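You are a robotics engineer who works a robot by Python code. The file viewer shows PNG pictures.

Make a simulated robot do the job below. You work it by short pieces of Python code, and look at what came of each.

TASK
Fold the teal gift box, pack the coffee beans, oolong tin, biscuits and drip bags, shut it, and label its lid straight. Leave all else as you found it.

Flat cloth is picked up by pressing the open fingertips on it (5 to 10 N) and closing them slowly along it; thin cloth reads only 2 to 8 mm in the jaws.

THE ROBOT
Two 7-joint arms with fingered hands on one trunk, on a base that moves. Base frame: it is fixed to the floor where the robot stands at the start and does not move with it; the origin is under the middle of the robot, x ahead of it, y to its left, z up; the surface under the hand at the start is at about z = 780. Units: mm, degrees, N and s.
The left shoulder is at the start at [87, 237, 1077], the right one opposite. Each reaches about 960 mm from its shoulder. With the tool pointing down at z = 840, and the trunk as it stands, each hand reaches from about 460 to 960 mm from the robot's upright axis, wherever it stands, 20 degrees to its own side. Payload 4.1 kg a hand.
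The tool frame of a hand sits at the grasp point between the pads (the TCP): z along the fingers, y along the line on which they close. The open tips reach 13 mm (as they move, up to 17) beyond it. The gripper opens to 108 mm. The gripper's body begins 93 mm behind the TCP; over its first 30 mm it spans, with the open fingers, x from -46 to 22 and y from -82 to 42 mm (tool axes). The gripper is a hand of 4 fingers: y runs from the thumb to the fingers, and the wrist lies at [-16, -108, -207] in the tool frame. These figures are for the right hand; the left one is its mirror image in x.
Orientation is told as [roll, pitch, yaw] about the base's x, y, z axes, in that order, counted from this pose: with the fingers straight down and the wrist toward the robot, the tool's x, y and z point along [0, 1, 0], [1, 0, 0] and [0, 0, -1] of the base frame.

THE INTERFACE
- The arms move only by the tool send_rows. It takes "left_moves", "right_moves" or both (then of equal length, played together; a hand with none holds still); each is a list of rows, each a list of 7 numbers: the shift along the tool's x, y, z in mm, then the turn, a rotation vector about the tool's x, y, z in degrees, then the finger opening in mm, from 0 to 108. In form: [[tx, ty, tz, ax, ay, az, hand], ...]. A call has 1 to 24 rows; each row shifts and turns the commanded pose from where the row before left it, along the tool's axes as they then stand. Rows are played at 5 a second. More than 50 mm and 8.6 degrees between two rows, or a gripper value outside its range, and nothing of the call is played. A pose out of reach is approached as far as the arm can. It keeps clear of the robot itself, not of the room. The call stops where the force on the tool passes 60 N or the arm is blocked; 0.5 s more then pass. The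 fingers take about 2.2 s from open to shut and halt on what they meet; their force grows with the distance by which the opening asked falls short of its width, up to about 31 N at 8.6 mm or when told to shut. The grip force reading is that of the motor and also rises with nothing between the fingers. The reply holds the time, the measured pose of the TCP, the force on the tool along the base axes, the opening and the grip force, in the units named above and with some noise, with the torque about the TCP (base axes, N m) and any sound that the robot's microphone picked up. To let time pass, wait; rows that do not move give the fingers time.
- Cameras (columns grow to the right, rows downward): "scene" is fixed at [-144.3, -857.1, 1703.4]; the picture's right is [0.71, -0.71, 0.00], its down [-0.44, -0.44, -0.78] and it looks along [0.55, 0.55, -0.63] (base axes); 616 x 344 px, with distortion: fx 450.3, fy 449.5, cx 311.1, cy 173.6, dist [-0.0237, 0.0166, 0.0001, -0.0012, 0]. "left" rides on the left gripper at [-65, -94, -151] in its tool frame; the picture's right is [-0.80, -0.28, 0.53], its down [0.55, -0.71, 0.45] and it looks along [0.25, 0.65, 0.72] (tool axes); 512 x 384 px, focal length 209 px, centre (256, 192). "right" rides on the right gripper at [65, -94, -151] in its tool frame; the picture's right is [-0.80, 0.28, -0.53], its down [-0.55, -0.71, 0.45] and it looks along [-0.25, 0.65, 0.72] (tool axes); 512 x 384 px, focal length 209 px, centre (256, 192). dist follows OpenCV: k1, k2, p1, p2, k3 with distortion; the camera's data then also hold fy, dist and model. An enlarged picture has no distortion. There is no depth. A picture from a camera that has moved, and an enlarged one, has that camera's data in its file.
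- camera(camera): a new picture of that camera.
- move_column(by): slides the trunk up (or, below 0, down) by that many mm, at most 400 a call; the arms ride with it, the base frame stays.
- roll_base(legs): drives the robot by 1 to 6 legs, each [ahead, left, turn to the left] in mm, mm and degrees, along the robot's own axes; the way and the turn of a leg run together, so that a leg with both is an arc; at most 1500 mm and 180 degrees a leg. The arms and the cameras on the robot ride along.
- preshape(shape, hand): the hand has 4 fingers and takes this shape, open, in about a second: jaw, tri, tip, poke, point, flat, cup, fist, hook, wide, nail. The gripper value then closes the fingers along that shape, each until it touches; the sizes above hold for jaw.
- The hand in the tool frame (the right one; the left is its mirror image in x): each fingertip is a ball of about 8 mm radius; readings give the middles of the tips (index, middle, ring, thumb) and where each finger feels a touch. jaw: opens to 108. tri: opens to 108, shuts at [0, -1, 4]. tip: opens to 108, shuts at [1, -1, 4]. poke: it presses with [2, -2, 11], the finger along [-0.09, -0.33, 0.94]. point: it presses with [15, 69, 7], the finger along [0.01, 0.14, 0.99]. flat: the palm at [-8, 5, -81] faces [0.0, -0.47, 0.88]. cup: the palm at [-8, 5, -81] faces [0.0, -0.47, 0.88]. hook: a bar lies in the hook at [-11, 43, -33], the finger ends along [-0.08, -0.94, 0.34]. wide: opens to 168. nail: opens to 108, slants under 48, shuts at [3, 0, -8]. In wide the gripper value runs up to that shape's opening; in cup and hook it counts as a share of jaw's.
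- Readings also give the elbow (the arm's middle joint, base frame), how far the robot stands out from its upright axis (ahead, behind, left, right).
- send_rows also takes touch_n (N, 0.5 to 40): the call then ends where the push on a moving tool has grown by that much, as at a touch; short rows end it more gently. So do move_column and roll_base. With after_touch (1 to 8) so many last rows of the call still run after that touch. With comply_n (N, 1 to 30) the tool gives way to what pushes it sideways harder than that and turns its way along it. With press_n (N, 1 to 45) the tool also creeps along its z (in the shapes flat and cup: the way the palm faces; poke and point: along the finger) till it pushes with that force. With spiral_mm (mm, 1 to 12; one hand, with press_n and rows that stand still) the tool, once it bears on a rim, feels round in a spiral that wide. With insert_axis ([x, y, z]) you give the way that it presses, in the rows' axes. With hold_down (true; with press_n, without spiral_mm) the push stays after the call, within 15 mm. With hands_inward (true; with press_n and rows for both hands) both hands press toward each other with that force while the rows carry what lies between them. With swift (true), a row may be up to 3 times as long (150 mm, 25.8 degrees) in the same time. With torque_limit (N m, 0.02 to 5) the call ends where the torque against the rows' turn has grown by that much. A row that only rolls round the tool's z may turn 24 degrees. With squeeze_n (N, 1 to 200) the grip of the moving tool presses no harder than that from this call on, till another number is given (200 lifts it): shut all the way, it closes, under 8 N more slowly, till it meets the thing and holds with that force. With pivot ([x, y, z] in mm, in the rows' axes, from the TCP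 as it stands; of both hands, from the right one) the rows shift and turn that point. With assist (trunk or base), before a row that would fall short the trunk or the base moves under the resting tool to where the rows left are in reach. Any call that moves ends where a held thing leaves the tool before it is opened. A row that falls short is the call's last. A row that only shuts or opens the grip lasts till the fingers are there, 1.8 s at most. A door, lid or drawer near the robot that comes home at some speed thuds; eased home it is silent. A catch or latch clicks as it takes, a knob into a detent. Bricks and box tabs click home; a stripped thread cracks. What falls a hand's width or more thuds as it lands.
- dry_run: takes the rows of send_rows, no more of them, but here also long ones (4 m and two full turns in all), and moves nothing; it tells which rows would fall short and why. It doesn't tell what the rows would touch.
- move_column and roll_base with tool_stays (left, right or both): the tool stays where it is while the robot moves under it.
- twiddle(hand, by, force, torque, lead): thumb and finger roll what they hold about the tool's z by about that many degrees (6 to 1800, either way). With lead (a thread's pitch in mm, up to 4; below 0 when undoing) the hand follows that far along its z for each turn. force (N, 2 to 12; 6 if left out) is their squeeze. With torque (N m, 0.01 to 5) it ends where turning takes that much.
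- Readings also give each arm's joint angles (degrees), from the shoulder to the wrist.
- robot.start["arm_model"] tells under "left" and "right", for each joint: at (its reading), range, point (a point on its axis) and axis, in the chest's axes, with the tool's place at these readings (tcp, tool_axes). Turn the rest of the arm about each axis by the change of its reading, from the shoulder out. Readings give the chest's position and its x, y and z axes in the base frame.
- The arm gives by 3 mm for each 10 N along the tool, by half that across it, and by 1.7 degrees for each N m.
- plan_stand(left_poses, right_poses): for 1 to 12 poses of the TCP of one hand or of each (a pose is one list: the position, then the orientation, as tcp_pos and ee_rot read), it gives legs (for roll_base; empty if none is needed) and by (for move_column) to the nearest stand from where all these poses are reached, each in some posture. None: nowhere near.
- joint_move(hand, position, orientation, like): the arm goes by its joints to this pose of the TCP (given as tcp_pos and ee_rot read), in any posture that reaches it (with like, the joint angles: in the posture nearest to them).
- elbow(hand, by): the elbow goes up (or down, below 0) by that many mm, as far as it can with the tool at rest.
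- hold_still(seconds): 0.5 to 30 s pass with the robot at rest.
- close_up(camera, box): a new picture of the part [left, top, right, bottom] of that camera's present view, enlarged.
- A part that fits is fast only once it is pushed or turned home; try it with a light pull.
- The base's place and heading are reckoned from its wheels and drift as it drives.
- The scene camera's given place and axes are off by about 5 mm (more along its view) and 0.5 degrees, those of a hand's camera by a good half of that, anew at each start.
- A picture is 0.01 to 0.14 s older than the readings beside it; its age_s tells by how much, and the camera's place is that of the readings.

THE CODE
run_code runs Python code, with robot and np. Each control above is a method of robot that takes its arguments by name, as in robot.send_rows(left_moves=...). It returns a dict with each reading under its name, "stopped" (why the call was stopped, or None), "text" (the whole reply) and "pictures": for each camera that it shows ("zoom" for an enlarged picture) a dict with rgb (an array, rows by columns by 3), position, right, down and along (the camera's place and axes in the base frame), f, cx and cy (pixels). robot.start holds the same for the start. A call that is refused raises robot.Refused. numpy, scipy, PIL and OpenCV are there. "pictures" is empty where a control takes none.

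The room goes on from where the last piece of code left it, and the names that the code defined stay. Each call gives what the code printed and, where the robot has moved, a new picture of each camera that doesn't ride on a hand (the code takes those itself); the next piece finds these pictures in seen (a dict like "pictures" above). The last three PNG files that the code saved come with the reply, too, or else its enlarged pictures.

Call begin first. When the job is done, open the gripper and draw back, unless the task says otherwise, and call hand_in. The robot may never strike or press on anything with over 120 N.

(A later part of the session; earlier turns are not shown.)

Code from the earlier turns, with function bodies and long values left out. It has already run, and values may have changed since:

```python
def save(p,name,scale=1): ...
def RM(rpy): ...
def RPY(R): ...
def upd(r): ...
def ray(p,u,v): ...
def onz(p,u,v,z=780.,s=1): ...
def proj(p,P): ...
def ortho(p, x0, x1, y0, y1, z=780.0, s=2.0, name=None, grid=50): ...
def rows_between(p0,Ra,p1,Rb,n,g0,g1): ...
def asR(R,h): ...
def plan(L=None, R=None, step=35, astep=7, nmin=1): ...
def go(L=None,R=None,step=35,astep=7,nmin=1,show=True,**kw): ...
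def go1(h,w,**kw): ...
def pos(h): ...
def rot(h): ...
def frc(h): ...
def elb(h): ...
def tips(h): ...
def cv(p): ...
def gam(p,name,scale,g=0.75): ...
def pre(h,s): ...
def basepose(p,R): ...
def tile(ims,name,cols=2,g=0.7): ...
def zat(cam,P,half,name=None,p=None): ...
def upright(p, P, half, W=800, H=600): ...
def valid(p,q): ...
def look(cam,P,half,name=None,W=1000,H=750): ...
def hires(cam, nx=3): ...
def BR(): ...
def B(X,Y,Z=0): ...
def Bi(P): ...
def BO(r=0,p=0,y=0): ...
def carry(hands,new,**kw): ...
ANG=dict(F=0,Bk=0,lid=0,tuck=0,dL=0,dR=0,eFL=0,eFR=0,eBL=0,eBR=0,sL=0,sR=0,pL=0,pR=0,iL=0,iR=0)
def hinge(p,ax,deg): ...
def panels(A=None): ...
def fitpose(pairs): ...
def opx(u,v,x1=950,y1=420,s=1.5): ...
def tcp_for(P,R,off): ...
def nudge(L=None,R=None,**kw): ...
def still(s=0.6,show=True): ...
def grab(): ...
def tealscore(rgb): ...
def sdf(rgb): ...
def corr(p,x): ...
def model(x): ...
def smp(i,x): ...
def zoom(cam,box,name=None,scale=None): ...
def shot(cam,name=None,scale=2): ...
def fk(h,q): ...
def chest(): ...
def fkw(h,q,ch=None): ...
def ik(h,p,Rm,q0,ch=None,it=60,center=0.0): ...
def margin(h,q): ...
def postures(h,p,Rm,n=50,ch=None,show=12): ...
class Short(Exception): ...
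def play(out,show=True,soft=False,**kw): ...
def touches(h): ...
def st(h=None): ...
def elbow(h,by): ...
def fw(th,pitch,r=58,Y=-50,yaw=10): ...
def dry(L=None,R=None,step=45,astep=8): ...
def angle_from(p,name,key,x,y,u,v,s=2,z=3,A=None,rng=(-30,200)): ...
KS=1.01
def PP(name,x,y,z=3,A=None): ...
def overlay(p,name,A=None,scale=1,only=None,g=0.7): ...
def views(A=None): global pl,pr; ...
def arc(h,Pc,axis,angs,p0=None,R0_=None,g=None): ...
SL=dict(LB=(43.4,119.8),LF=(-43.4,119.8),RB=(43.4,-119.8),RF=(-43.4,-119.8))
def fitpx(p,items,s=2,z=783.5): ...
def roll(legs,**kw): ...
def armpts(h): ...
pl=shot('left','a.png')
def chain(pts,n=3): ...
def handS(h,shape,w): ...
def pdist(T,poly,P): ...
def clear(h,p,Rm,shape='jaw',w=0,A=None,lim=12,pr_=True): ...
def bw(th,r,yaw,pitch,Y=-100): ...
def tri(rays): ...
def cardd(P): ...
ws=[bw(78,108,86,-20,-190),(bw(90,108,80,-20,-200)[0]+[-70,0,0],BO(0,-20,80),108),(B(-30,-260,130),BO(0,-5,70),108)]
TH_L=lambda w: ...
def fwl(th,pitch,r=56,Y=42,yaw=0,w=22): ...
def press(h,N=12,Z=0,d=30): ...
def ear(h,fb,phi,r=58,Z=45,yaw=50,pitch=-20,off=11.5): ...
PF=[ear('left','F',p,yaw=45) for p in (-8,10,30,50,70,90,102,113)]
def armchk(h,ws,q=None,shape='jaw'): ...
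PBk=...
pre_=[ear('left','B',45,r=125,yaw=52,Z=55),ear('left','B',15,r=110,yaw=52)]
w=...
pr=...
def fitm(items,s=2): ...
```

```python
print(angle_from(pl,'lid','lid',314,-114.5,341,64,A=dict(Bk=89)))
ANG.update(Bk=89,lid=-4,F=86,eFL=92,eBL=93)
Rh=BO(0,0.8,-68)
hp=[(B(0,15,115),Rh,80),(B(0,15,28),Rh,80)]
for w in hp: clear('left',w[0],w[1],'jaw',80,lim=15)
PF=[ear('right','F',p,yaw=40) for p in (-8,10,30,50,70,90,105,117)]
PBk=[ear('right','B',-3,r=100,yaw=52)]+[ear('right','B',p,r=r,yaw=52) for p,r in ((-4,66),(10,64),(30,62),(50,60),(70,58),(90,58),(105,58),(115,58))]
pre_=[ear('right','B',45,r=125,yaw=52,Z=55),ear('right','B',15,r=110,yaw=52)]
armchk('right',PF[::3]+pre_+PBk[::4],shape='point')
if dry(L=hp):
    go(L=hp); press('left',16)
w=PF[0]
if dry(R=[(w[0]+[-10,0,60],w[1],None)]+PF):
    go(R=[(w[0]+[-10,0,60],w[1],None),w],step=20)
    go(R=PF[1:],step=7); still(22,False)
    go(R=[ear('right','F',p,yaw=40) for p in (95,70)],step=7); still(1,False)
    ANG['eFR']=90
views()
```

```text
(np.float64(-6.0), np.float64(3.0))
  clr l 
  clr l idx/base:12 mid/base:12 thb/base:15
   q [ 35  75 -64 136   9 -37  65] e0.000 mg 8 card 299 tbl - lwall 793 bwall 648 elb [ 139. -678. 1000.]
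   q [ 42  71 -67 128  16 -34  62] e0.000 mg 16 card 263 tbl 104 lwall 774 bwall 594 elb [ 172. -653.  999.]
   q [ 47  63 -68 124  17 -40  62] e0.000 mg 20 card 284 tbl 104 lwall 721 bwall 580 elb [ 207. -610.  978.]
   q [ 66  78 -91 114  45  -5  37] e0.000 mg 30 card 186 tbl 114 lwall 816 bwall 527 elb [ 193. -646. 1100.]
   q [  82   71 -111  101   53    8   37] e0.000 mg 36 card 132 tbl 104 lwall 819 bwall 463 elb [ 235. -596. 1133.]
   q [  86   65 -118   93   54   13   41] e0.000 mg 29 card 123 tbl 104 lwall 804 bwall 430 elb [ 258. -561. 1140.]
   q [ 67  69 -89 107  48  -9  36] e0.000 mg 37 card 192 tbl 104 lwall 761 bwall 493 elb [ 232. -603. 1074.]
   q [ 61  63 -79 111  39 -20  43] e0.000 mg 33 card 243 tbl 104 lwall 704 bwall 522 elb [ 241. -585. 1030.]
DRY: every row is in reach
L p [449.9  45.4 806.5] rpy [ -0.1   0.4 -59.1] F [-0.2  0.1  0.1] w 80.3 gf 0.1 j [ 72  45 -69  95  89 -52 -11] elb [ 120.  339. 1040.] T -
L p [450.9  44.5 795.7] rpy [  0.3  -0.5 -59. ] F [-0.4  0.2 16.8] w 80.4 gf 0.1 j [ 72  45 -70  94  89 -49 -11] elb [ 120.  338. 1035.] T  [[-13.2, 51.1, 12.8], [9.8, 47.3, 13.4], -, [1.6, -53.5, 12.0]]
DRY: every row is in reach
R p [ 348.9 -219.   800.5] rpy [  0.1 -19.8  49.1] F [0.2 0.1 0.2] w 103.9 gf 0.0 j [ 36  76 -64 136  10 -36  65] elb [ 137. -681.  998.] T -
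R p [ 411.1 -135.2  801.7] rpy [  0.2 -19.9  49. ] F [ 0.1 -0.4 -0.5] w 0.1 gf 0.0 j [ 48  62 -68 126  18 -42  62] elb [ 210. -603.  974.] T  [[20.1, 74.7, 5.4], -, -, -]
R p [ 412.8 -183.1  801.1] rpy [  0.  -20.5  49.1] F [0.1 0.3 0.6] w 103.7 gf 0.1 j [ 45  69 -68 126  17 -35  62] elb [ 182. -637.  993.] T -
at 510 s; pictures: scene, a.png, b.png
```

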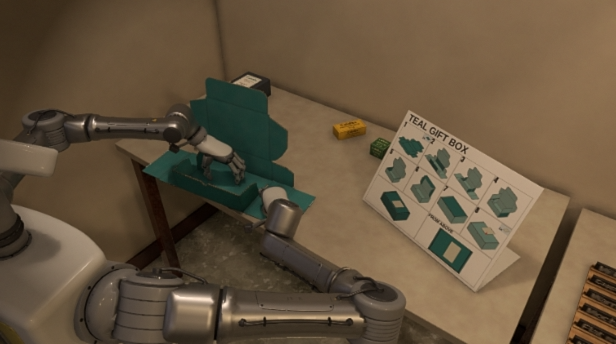

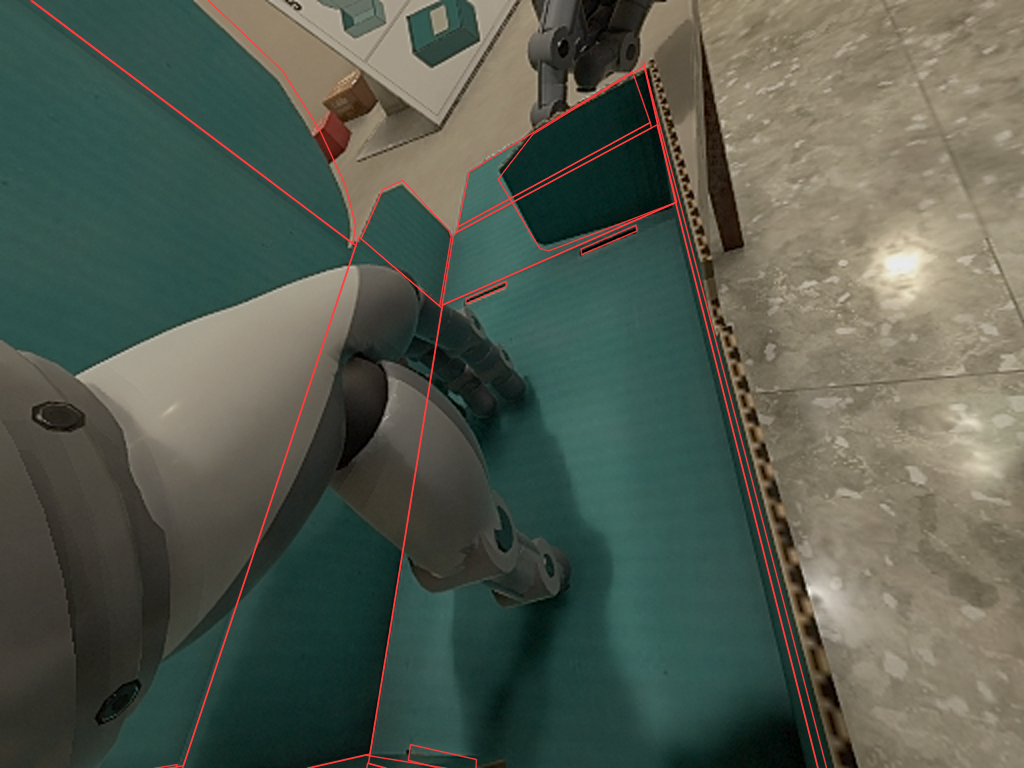

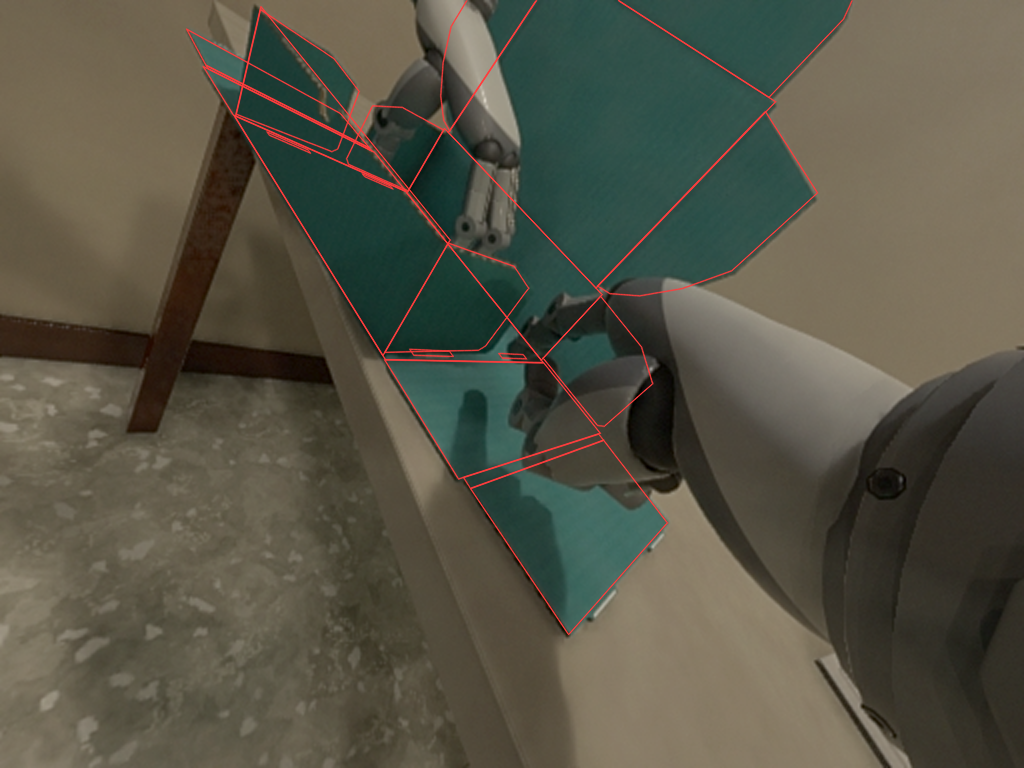

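```python
PBk[-1]=ear('right','B',117,yaw=52)
if dry(R=pre_+PBk):
    go(R=pre_+PBk[:1],step=20); go(R=PBk[1],step=7,touch_n=3)
    go(R=PBk[2:],step=7); still(20,False)
    go(R=[ear('right','B',p,yaw=52) for p in (95,70)],step=7); still(1,False)
    ANG['eBR']=90
views()
```

```text
DRY: every row is in reach
R p [ 563.8 -235.8  799.8] rpy [ -0.4 -19.8  61.1] F [-0.4  1.1 -0.5] w 103.7 gf 0.0 j [  86   66 -117   94   52   11   41] elb [ 251. -565. 1141.] T -
R p [ 560.3 -201.2  804. ] rpy [ -0. -20.  61.] F [-0.2  0.6  0. ] w 103.7 gf 0.0 j [  84   64 -111   95   53    6   40] elb [ 260. -557. 1127.] T -
R p [ 473.6 -131.8  801.3] rpy [  0.1 -20.   60.9] F [ 0.2 -0.8 -0.3] w 0.0 gf 0.2 j [ 62  64 -81 111  36 -19  46] elb [ 240. -584. 1036.] T  [[20.6, 71.7, 6.5], -, -, -]
R p [ 489.1 -178.   800.8] rpy [  0.1 -20.1  61.4] F [ 0.2 -0.2  1. ] w 103.6 gf 0.0 j [ 66  69 -87 110  43 -11  41] elb [ 231. -603. 1066.] T -
at 544 s; pictures: scene, a.png, b.png
```

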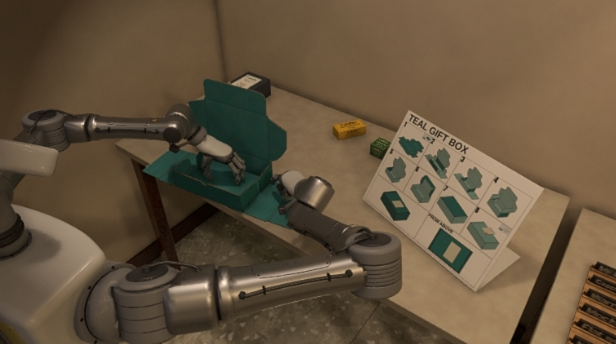

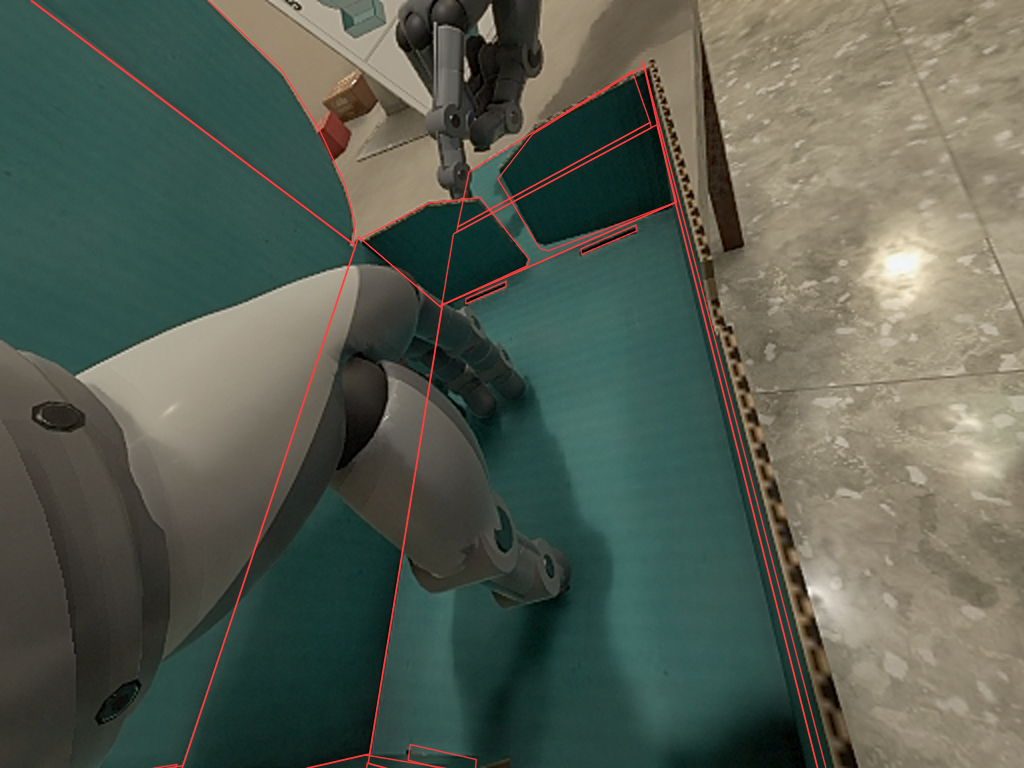

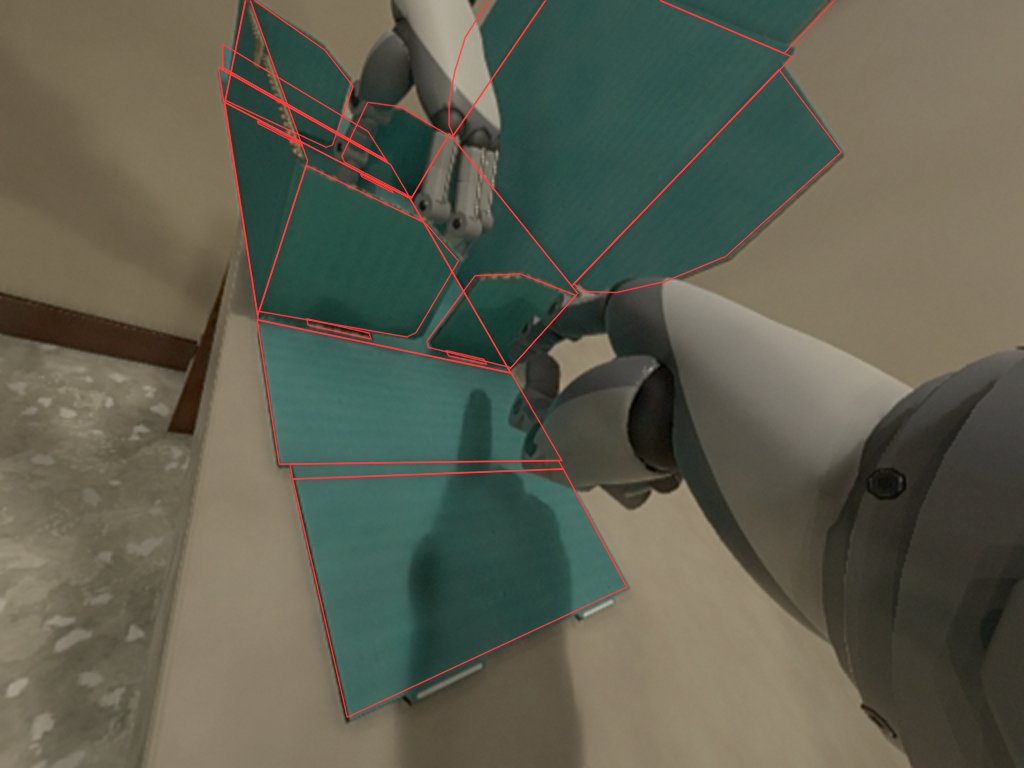

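```python
go(R=(B(-50,-230,135),BO(0,-10,55)),step=20)
nudge(L=[0,0,110],step=20); go(L=[(B(-40,130,135),BO(0,0,-45),80),(B(-190,200,120),BO(0,-25,-10),80)])
pre('right','jaw'); pre('left','flat')
Rh=BO(0,0.8,62)
hp=[(B(-5,-35,115),Rh,80),(B(-5,-35,28),Rh,80)]
for w in hp: clear('right',w[0],w[1],'jaw',80,lim=15)
if dry(R=hp):
    go(R=hp); press('right',16)
IXs={'left':np.array([-13,103,-27.]),'right':np.array([13,103,-27.])}
def sw(h,th,r=66,X=-66,pitch=-33,yaw=0,off=11.5):
    s=1 if h=='left' else -1; a=np.radians(th)
    P=B(X,s*(126.2+r*np.cos(a)+off*np.sin(a)),3+r*np.sin(a)-off*np.cos(a)); R=BO(0,pitch,-s*yaw)
    return (tcp_for(P,R,IXs[h]),R,108)
cs=[(-12,66,-115),(-12,66,-68),(5,66,-68),(25,66,-64),(45,66,-60),(65,66,-60),(80,66,-60),(90,66,-60)]
ws=[sw('left',*c,yaw=8) for c in cs]
for c,w in zip(cs,ws): clear('left',w[0],w[1],'flat',A=dict(sL=max(0,c[0])),lim=8)
armchk('left',ws[::2],shape='flat'); dry(L=ws)
views()
```

```text
R p [ 437.4 -202.5  916.3] rpy [  0.1 -10.   63.7] F [-0.2  0.2  0.5] w 103.6 gf 0.1 j [ 103   78 -110  124   80  -18   24] elb [ 201. -599. 1225.] T -
L p [448.8  45.8 895.8] rpy [  0.    0.4 -59. ] F [-0.4 -0.5  0. ] w 78.8 gf 0.0 j [ 80  48 -66  96  96 -57  -9] elb [ 119.  344. 1091.] T -
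  >> left hand out of reach, approached as far as the arm can: row 11 (row 11: joint 3, 4 at its end (1 is at the shoulder); short by 13.0 mm and 3.0 degrees)
L p [244.  195.4 901.6] rpy [  0.3 -23.2  -3.7] F [ 0.   0.  -0.5] w 78.8 gf 0.1 j [ 112   89 -146  144  -17  -46  121] elb [-114.  444. 1232.] T -
Traceback (most recent call last):
  File "code61", line 3, in <module>
    nudge(L=[0,0,110],step=20); go(L=[(B(-40,130,135),BO(0,0,-45),80),(B(-190,200,120),BO(0,-25,-10),80)])
                                ~~^^^^^^^^^^^^^^^^^^^^^^^^^^^^^^^^^^^^^^^^^^^^^^^^^^^^^^^^^^^^^^^^^^^^^^^^
  File "code4", line 47, in go
    return play(plan(L,R,step,astep,nmin),show=show,**kw)
  File "code27", line 16, in play
    if short and not soft: raise Short('fell short')
                           ^^^^^^^^^^^^^^^^^^^^^^^^^
Short: fell short
at 552 s; pictures: scene
```

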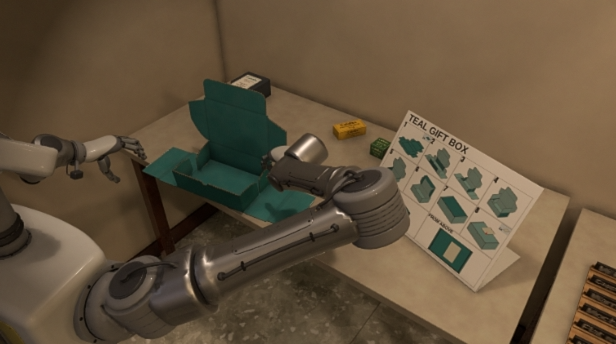

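```python
go(L=([300,290,880],[0,-20,-15],80)); elbow('left',-250)
pre('right','jaw'); pre('left','flat')
Rh=BO(0,0.8,62)
hp=[(B(-5,-35,115),Rh,80),(B(-5,-35,28),Rh,80)]
for w in hp: clear('right',w[0],w[1],'jaw',80,lim=15)
IXs={'left':np.array([-13,103,-27.]),'right':np.array([13,103,-27.])}
def sw(h,th,r=66,X=-66,pitch=-33,yaw=0,off=11.5):
    s=1 if h=='left' else -1; a=np.radians(th)
    P=B(X,s*(126.2+r*np.cos(a)+off*np.sin(a)),3+r*np.sin(a)-off*np.cos(a)); R=BO(0,pitch,-s*yaw)
    return (tcp_for(P,R,IXs[h]),R,108)
cs=[(-12,66,-115),(-12,66,-68),(5,66,-68),(25,66,-64),(45,66,-60),(65,66,-60),(80,66,-60),(90,66,-60)]
ws=[sw('left',*c,yaw=20) for c in cs]
for c,w in zip(cs,ws): clear('left',w[0],w[1],'flat',A=dict(sL=max(0,c[0])),lim=8)
armchk('left',ws[::2],shape='flat'); dry(L=ws); dry(R=hp)
views()
```

```text
L p [299.6 291.8 879.6] rpy [  0.  -19.9 -15.1] F [0.6 0.3 0.7] w 78.8 gf 0.1 j [  91   95 -120  118  -24   -7  120] elb [-147.  463. 1186.] T -
L p [299.5 291.6 879.5] rpy [ -0.1 -19.9 -15. ] F [ 0.4  0.7 -0.2] w 78.8 gf 0.0 j [ 17  78 -21 130  51 -42  33] elb [-185.  472.  994.] T -
right jaw w 99.1 [[8.3, 60.6, 4.4], [-10.0, 53.5, 4.6], [-28.2, 55.9, 2.0], [-6.7, -58.5, 3.0]]
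left flat w 103.9 [[-11.4, 102.1, -25.2], [12.1, 112.4, -17.9], [34.3, 99.6, -20.3], [-13.1, 49.1, -24.8]]
  clr r 
  clr r idx/base:12 mid/base:12 thb/base:15
  clr l 
  clr l mid/table:-28
  clr l idx/sL:-1 idx/pL:1 idx/iL:6 mid/table:-9 mid/sL:4 mid/pL:1 mid/iL:-2 ring/iL:0
  clr l idx/sL:0 idx/pL:2 idx/iL:6 mid/pL:7 mid/iL:7
  clr l idx/sL:0 idx/pL:4 idx/iL:7
  clr l idx/sL:0 idx/pL:6
  clr l idx/sL:0 idx/pL:6
  clr l idx/eFL:4 idx/sL:0 idx/pL:6
   q [-11  43 -23 123   7 -23  29] e0.000 mg 21 card 648 tbl - lwall 235 bwall 708 elb [-293.  333.  786.]
   q [ -3  45 -24 120  10 -26  30] e0.000 mg 24 card 635 tbl - lwall 215 bwall 662 elb [-245.  353.  791.]
   q [  0  47 -24 125  12 -33  32] e0.000 mg 19 card 622 tbl - lwall 202 bwall 652 elb [-226.  366.  801.]
   q [  3  45 -26 129   9 -40  34] e0.000 mg 15 card 594 tbl - lwall 210 bwall 647 elb [-206.  358.  791.]
DRY: every row is in reach
DRY: every row is in reach
at 558 s; pictures: scene, a.png, b.png
```

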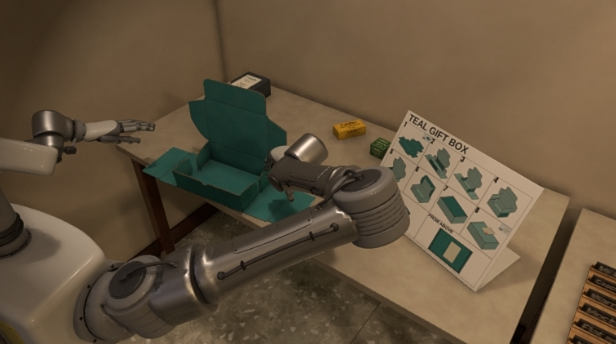

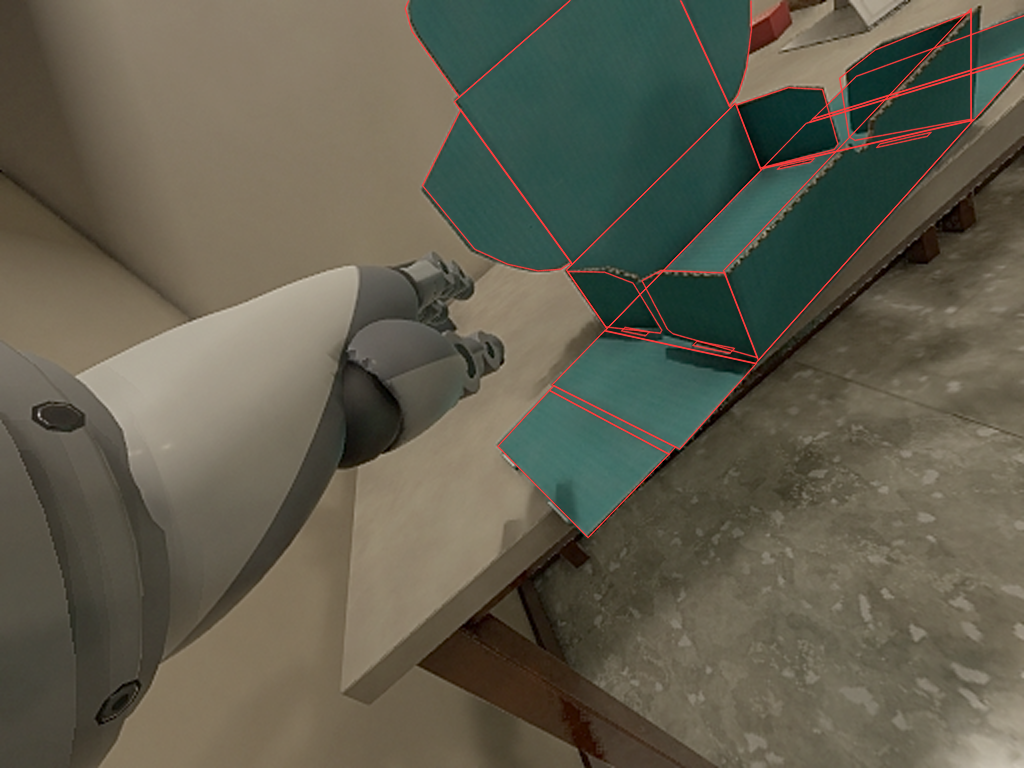

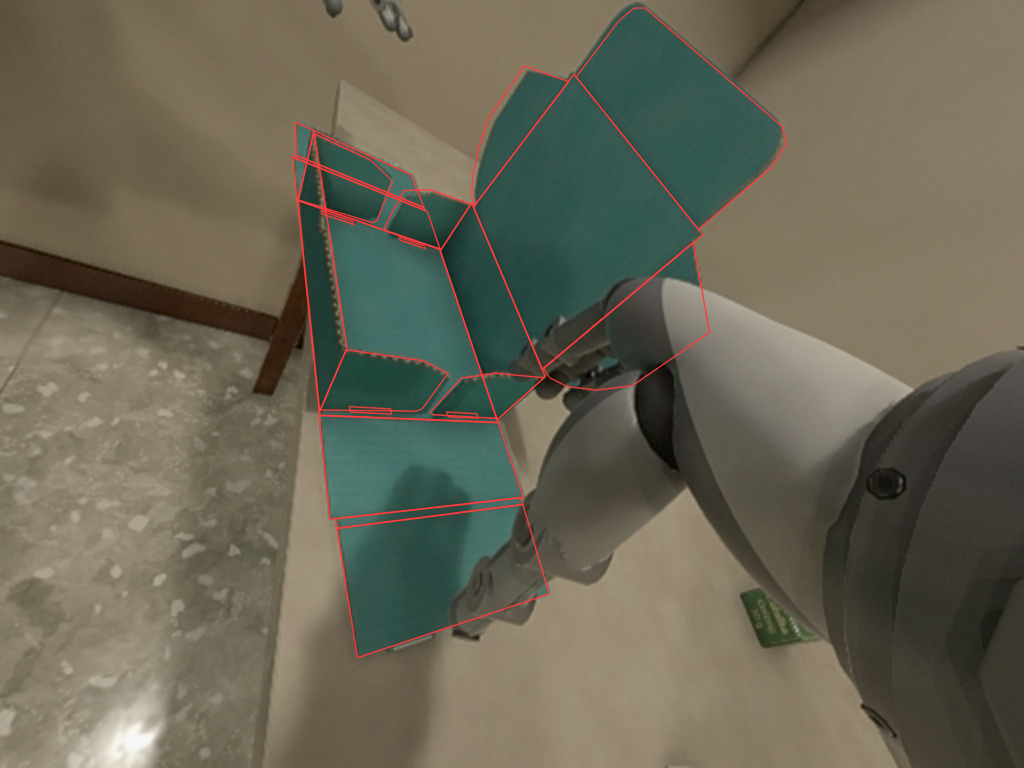

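```python
go(R=hp); press('right',16)
cs=[(-14,64,-125),(-14,64,-75),(8,64,-75),(20,66,-66),(35,66,-62),(50,66,-60),(65,66,-60),(80,66,-60),(90,66,-60)]
ws=[sw('left',*c,yaw=16) for c in cs]
for c,w in zip(cs[:4],ws): clear('left',w[0],w[1],'flat',A=dict(sL=max(0,c[0])),lim=8)
go(L=[(ws[0][0]+[-15,0,60],ws[0][1],108),ws[0]],step=20)
go(L=ws[1],step=7,touch_n=4)
for w in ws[2:6]:
    go(L=w,step=6,show=False); print(frc('left').round(1),touches('left'),frc('right').round(1))
views(dict(sL=50))
```

```text
R p [450.4  -4.3 809.1] rpy [-0.3  0.9 71.2] F [0.  0.9 0.3] w 80.7 gf 0.1 j [  99   42 -110  100   81  -22   30] elb [ 304. -390. 1179.] T -
R p [451.2  -4.7 795.4] rpy [-0.6 -0.6 71.4] F [-2.2  0.3 18.3] w 79.9 gf 0.1 j [  96   42 -110  100   75  -21   32] elb [ 305. -395. 1164.] T  [-, [-10.2, 46.8, 12.7], -, [-2.0, -53.7, 11.7]]
  clr l 
  clr l 
  clr l idx/sL:0 idx/pL:5 mid/sL:4 mid/pL:2 mid/iL:1 ring/iL:4
  clr l idx/sL:0 idx/pL:2 idx/iL:7 mid/pL:6 mid/iL:5
L p [227.4 215.7 678. ] rpy [  0.  -33.4  -6.8] F [0.3 0.4 0.2] w 103.9 gf 0.0 j [-14  38 -22 125   0 -27  30] elb [-307.  298.  767.] T -
L p [277.8 225.6 678.5] rpy [ -0.2 -32.8  -6.7] F [-0.4 -0.4  0.2] w 103.9 gf 0.0 j [ -6  38 -24 119   3 -28  31] elb [-257.  312.  762.] T -
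[-0.5 -0.  -1.4]  [-, [10.0, 102.2, -43.6], -, -] [ 1.7  1.2 17.2]
[ 0.1 -0.  -3. ]  [[-15.1, 95.8, -42.9], -, -, -] [ 0.8  1.5 18.5]
[ 0.   0.  -1.9]  [[-18.8, 96.6, -48.1], -, -, -] [ 1.6  0.6 18.6]
[-0.9  1.6 -1.5]  [[-15.9, 105.5, -28.8], -, -, -] [ 1.2  0.2 17.3]
at 577 s; pictures: scene, a.png, b.png
```

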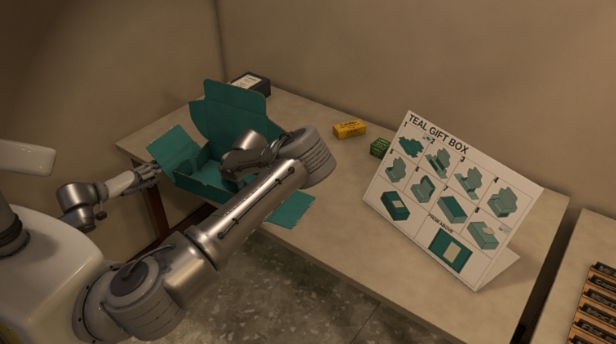

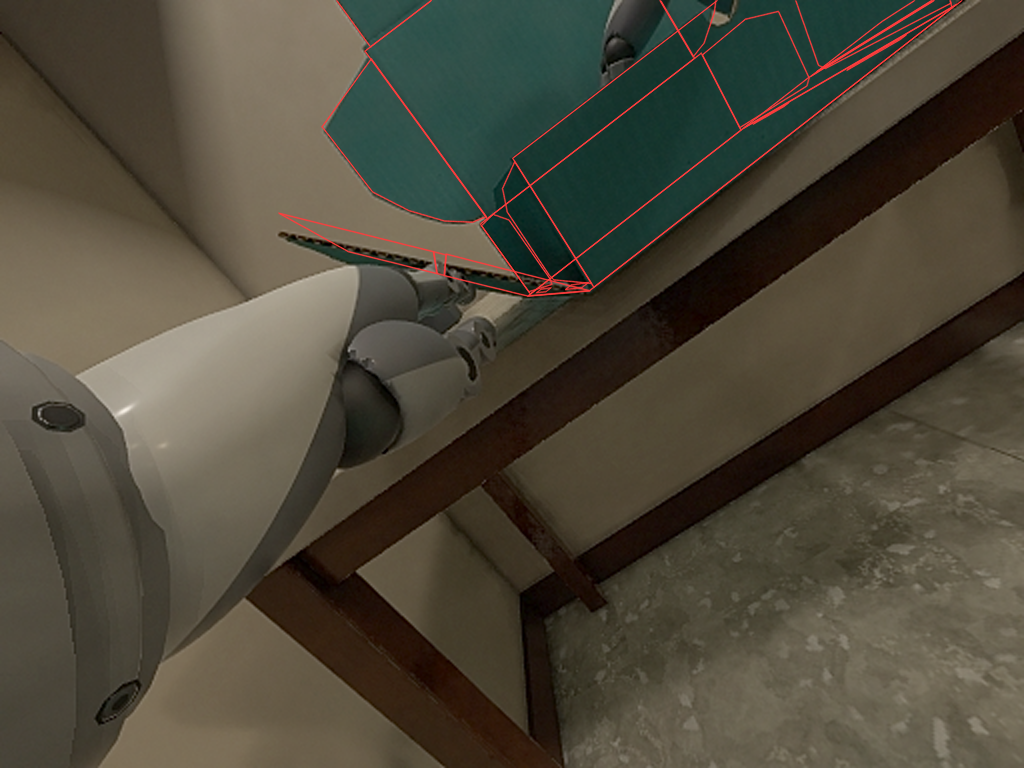

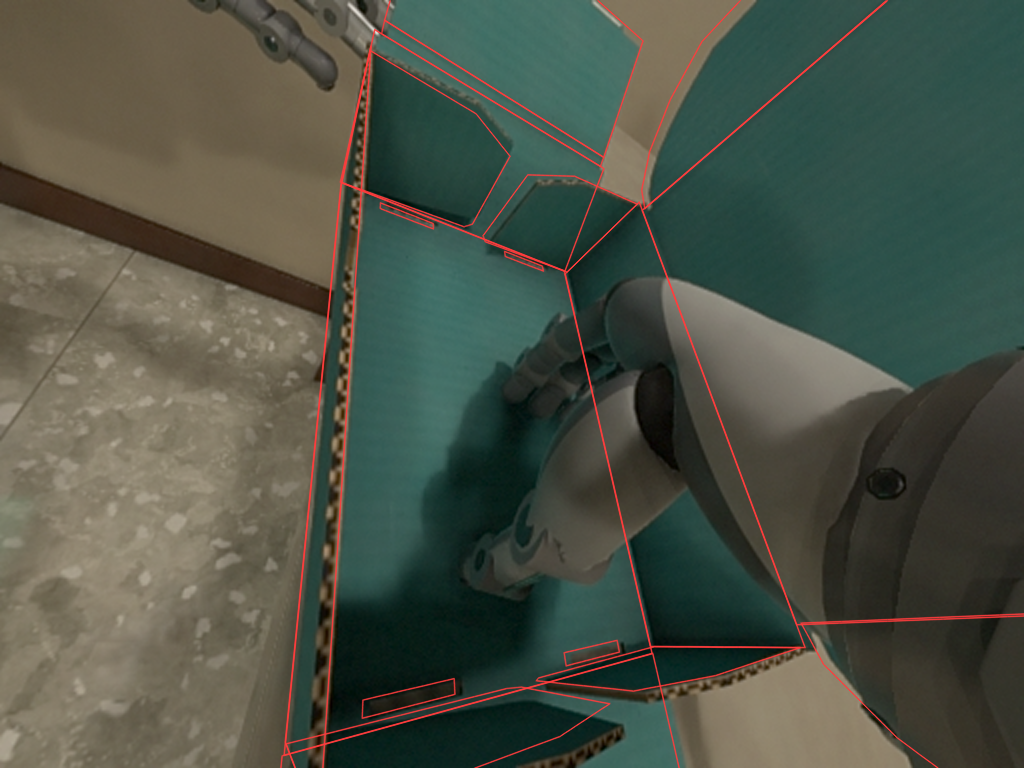

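```python
for th in (60,70,80,88,93):
    go(L=sw('left',th,66,-58,yaw=16),step=6,show=False); still(0.5,False); print(th,frc('left').round(1),touches('left'),frc('right').round(1))
    if np.linalg.norm(frc('left'))>7: break
views(dict(sL=90))
```

```text
60 [-0.2  1.6  0.9]  [[-16.9, 113.8, -27.9], -, -, -] [-0.1  0.8 17.3]
70 [-0.4 -0.   0.2]  [[-18.0, 113.6, -28.4], -, -, -] [ 0.9  0.6 18.5]
80 [ 0.1  1.8 -1. ]  [[-17.7, 112.2, -25.2], -, -, -] [ 0.7  0.5 17.9]
88 [-0.6  1.1  0. ]  [[-18.5, 110.9, -25.8], -, -, -] [ 0.9  1.7 17.9]
93 [ 1.1  1.4 -0.1]  [[-18.6, 109.3, -24.9], -, -, -] [ 0.7  0.9 18.6]
at 584 s; pictures: scene, a.png, b.png
```

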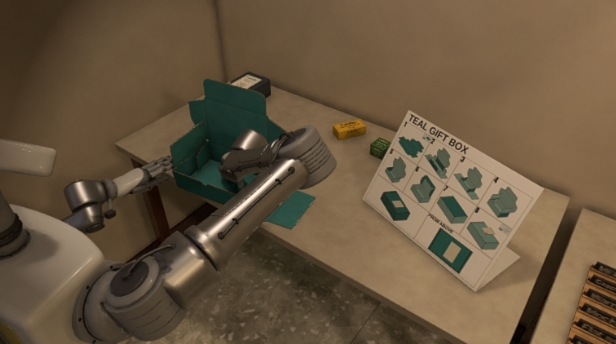

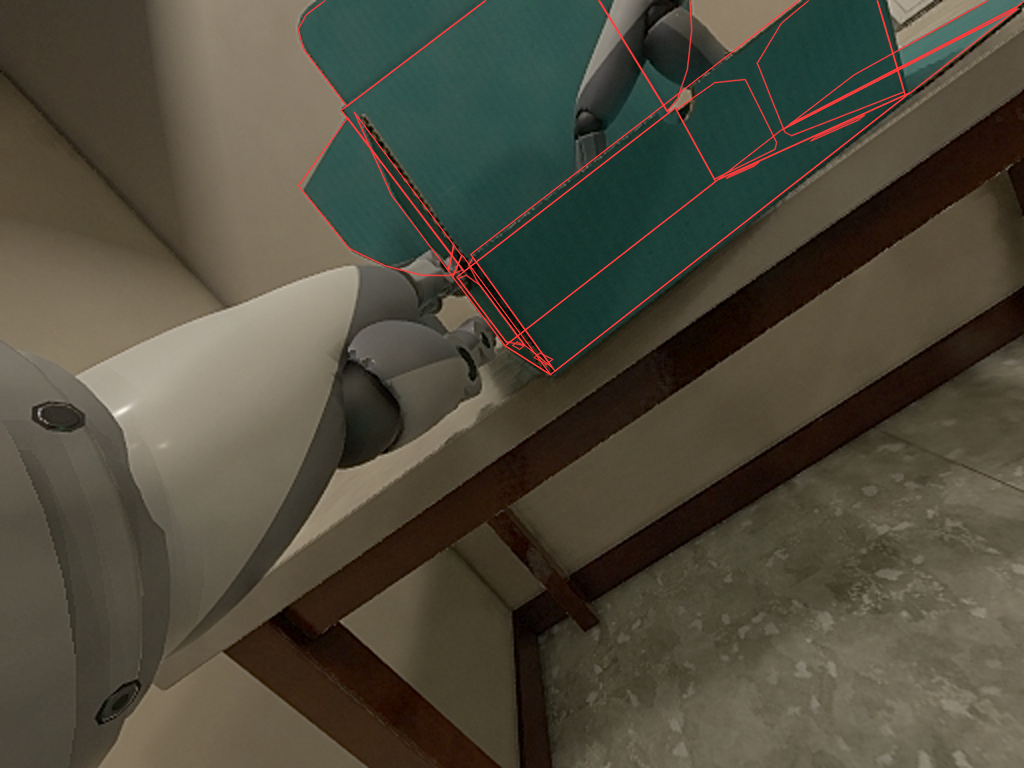

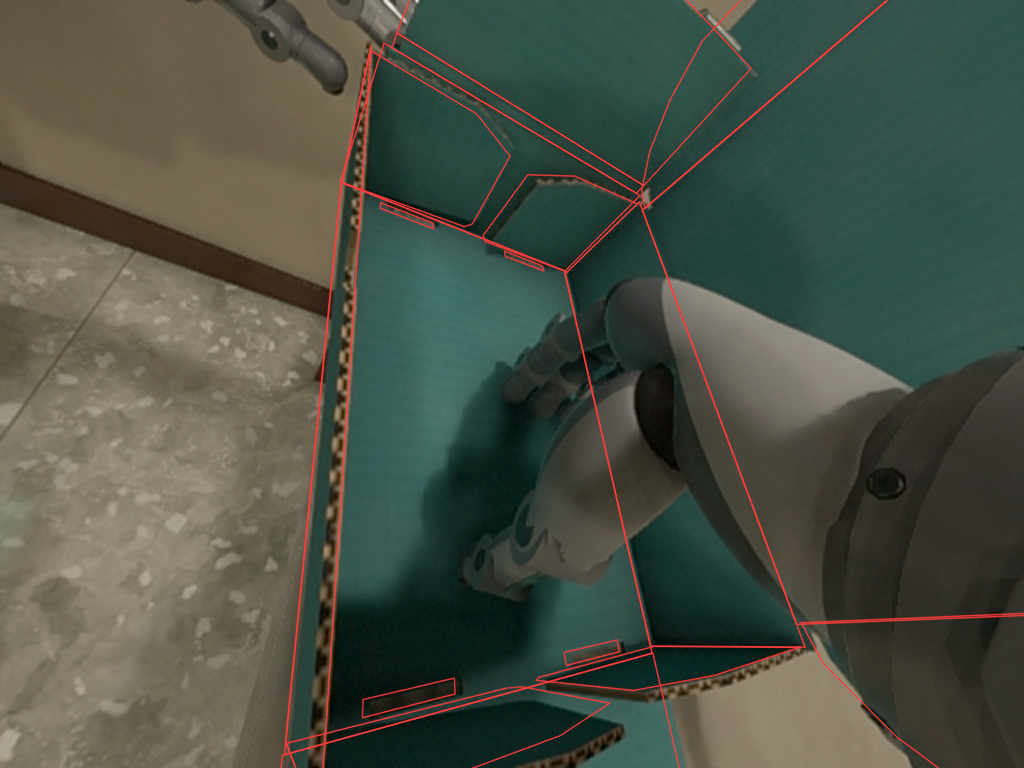

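```python
go(L=sw('left',95,66,-58,yaw=16),step=6,show=False); still(15,False); print(frc('left').round(1))
go(L=[sw('left',80,66,-58,yaw=16),sw('left',55,70,-62,yaw=16)],step=8)
go(L=(pos('left')+BR()@[-20,40,70],None,None),step=20)
def rollp(h,al,w,pitch,r=52,X=-8,off=12,yaw=90):
    s=1 if h=='left' else -1; a=np.radians(al)
    P=B(X,s*(123.5-r*np.sin(a)+off*np.cos(a)),82+r*np.cos(a)+off*np.sin(a)); R=BO(0,pitch,-s*yaw)
    return (tcp_for(P,R,[0,w/2+8,4]),R,w)
RS=[(0,80,-20),(20,80,-22),(40,75,-24),(60,70,-26),(75,64,-30),(90,61,-30),(105,58,-25),(120,52,-18),(135,44,-13),(150,34,-9),(165,23,-4),(180,12,0)]
for c in RS:
    w=rollp('left',*c); print(c,Bi(w[0]).round(),end=''); clear('left',w[0],w[1],'jaw',c[1],A=dict(sL=90,pL=c[0]/2,iL=c[0]/2),lim=8)
ANG['sL']=74
views()
```

```text
[-1.4  4.  -0.4]
L p [290.9 215.5 758.2] rpy [  1.2 -32.7  -7.9] F [ 0.2 -0.7 -0.2] w 0.2 gf 0.0 j [  0  44 -24 128   6 -40  35] elb [-222.  352.  788.] T -
L p [265.5 252.7 825.3] rpy [  1.  -32.7  -8. ] F [-0.2 -0.6 -0.3] w 0.2 gf 0.0 j [ -2  55 -16 136  16 -43  38] elb [-241.  401.  845.] T -
(0, 80, -20) [ -8. 182. 121.]  clr l idx/iL:-3 mid/iL:-5 ring/iL:-2
(20, 80, -22) [ -8. 163. 121.]  clr l idx/iL:-2 mid/iL:-2 ring/iL:1
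(40, 75, -24) [ -8. 142. 115.]  clr l idx/iL:-2 mid/iL:-2 ring/iL:2
(60, 70, -26) [ -8. 125. 103.]  clr l idx/iL:-2 mid/iL:-2 ring/iL:2
(75, 64, -30) [ -8. 113.  91.]  clr l idx/iL:-1 mid/iL:-1 ring/iL:2
(90, 61, -30) [ -8. 107.  78.]  clr l idx/iL:-1 mid/iL:-1 ring/iL:2 thb/sL:2
(105, 58, -25) [ -8. 105.  68.]  clr l idx/iL:-1 mid/iL:-1 ring/iL:2 thb/eFL:7 thb/sL:1
(120, 52, -18) [ -8. 106.  60.]  clr l idx/iL:-1 mid/iL:-1 ring/iL:2 thb/eFL:7 thb/sL:1
(135, 44, -13) [ -8. 108.  51.]  clr l idx/iL:-1 mid/iL:-1 ring/iL:1 thb/eFL:6 thb/sL:1
(150, 34, -9) [ -8. 112.  43.]  clr l idx/iL:-2 mid/iL:-2 ring/iL:0 thb/eFL:6 thb/sL:0
(165, 23, -4) [ -8. 118.  38.]  clr l idx/iL:-2 mid/iL:-2 ring/iL:-1 thb/eFL:7 thb/sL:1
(180, 12, 0) [ -8. 125.  34.]  clr l idx/eFL:1 idx/sL:7 idx/iL:-3 mid/eBL:0 mid/eFL:4 mid/sL:7 mid/iL:-3 ring/eBL:0 ring/sL:7 ring/iL:-3 thb/sL:3
at 603 s; pictures: scene, a.png, b.png
```

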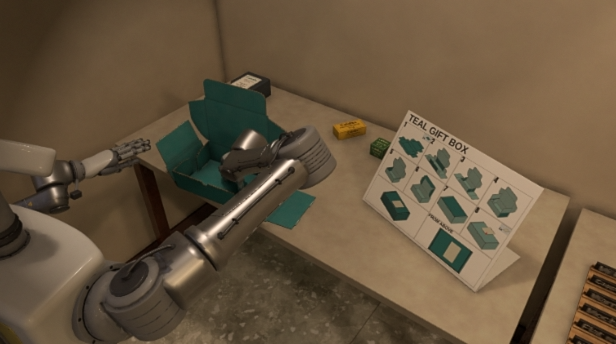

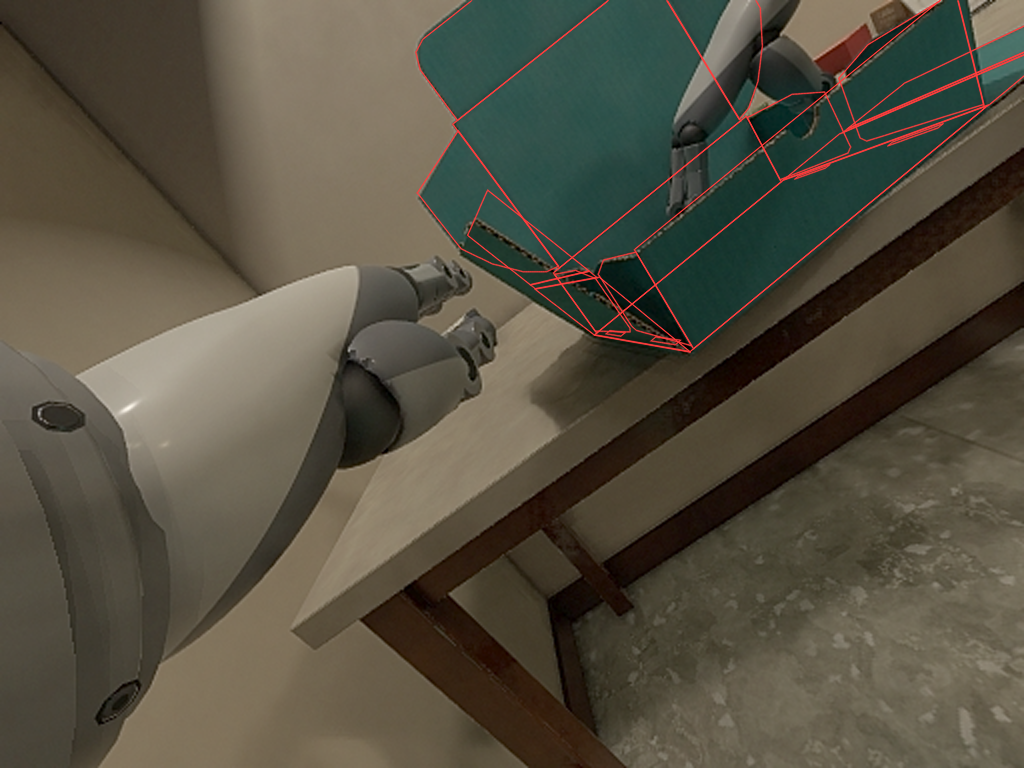

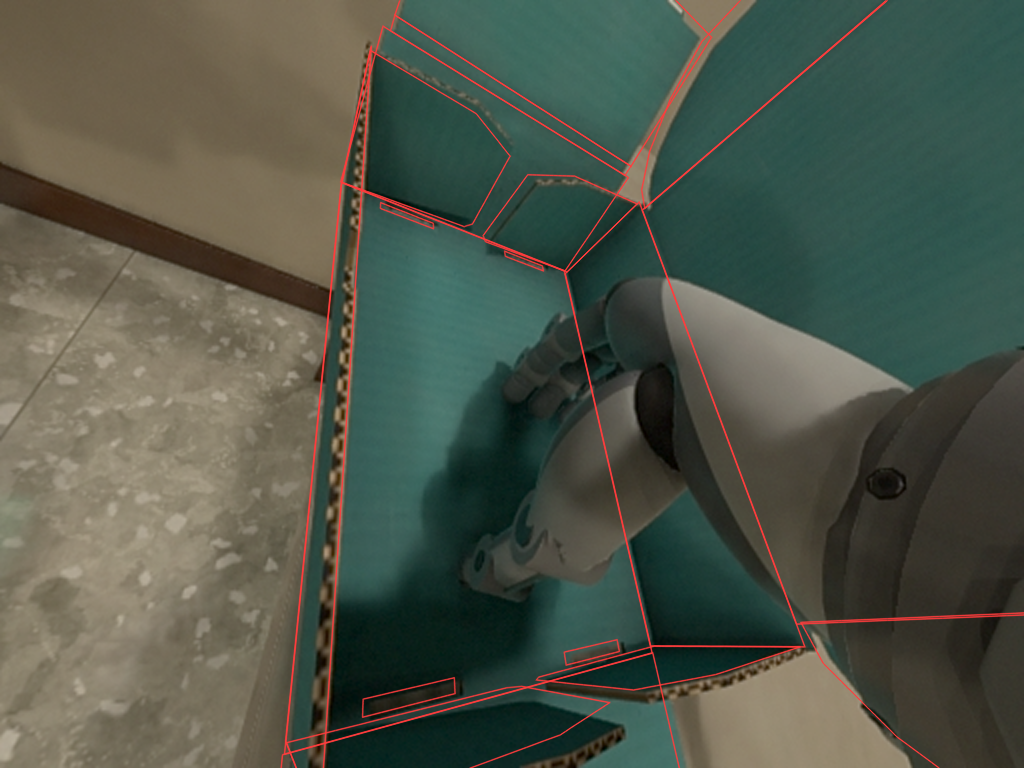

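```python
ANG['sL']=66
go(L=([300,300,880],[0,-20,-25],108)); elbow('left',120)
pre('left','jaw')
def outp(h,th,w,pitch,r=125,X=-8,off=12,yaw=75):
    s=1 if h=='left' else -1; a=np.radians(th)
    P=B(X,s*(126.2+r*np.cos(a)+off*np.sin(a)),3+r*np.sin(a)-off*np.cos(a)); R=BO(0,pitch,-s*yaw)
    return (tcp_for(P,R,[0,w/2+8,4]),R,w)
OS=[(52,70,-36),(66,70,-36),(78,72,-30)]
ws0=[outp('left',*c) for c in OS]
for c,w in zip(OS,ws0): clear('left',w[0],w[1],'jaw',c[1],A=dict(sL=max(66,c[0])),lim=8)
ws=[rollp('left',*c,yaw=min(90,78+c[0]/5)) for c in RS]
armchk('left',ws0+ws[::3]); dry(L=ws0+ws)
```

```text
L p [300.4 301.2 879.9] rpy [  0.  -20.  -24.9] F [-0.3  0.7  0.3] w 0.2 gf 0.1 j [ 25  87 -31 126  72 -29  14] elb [-181.  481. 1060.] T -
L p [300.8 299.7 880.2] rpy [  0.  -20.  -24.8] F [ 0.5 -0.5  0. ] w 0.2 gf 0.0 j [ 72  96 -96 124  38  -5  50] elb [-158.  475. 1165.] T -
left jaw w 106.0 [[-7.8, 58.3, 5.0], [10.6, 67.6, 4.0], [28.2, 67.0, -0.2], [7.2, -57.7, 3.5]]
  clr l 
  clr l idx/iL:-5 mid/iL:-3 ring/iL:4
  clr l idx/iL:-3 mid/iL:-1 ring/iL:6
   q [  87   64 -132   73   37   66   46] e0.000 mg 15 card 655 tbl 115 lwall 118 bwall 604 elb [  40.  410. 1138.]
   q [  90   65 -131   78   37   62   47] e0.000 mg 16 card 634 tbl 133 lwall 142 bwall 600 elb [  38.  409. 1153.]
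   q [  96   65 -134   82   33   56   51] e0.000 mg 13 card 614 tbl 163 lwall 165 bwall 596 elb [  40.  400. 1183.]
   q [ 104   61 -139   82   27   53   59] e0.000 mg 8 card 593 tbl 204 lwall 193 bwall 590 elb [  57.  374. 1221.]
   q [  98   52 -135   72   28   65   54] e0.000 mg 12 card 533 tbl 172 lwall 224 bwall 575 elb [ 106.  344. 1178.]
   q [  95   49 -135   72   29   61   52] e0.000 mg 12 card 508 tbl 139 lwall 232 bwall 571 elb [ 117.  336. 1161.]
   q [ 102   45 -142   74   22   53   58] e0.000 mg 5 card 502 tbl 147 lwall 262 bwall 568 elb [ 131.  306. 1192.]
DRY: every row is in reach
at 607 s; pictures: scene
```

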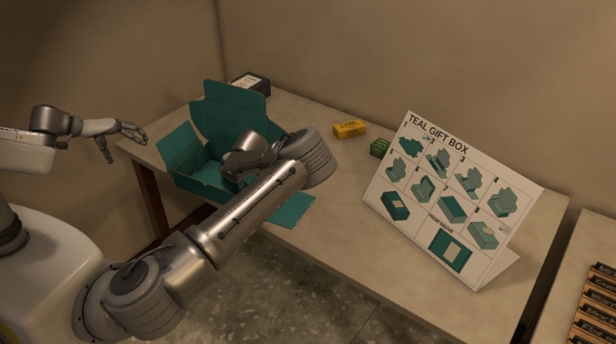

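```python
elbow('left',-100)
armchk('left',ws0+ws[::3]); dry(L=ws0+ws)
```

```text
L p [300.8 299.5 880.4] rpy [  0.  -20.  -24.8] F [ 0.1  0.5 -0.1] w 106.9 gf 0.1 j [ 28  89 -36 126  72 -26  16] elb [-177.  481. 1071.] T -
   q [ 45  57 -27  74 133 -71 -70] e0.000 mg 31 card 655 tbl 115 lwall 118 bwall 604 elb [-16. 422. 959.]
   q [ 46  58 -28  79 132 -67 -67] e0.000 mg 32 card 634 tbl 133 lwall 142 bwall 600 elb [-15. 423. 965.]
   q [ 49  59 -32  85 127 -64 -59] e0.000 mg 37 card 614 tbl 163 lwall 142 bwall 596 elb [ -8. 426. 986.]
   q [ 57  59 -39  87 121 -67 -51] e0.000 mg 43 card 593 tbl 204 lwall 149 bwall 590 elb [  19.  419. 1018.]
   q [ 60  49 -37  76 125 -76 -63] e0.000 mg 39 card 533 tbl 172 lwall 192 bwall 575 elb [ 68. 376. 993.]
   q [ 58  47 -39  76 123 -73 -64] e0.000 mg 41 card 508 tbl 139 lwall 201 bwall 571 elb [ 72. 367. 977.]
   q [ 63  47 -48  81 112 -72 -56] e0.000 mg 43 card 502 tbl 147 lwall 204 bwall 568 elb [  85.  364. 1001.]
DRY: every row is in reach
at 609 s; pictures: scene
```

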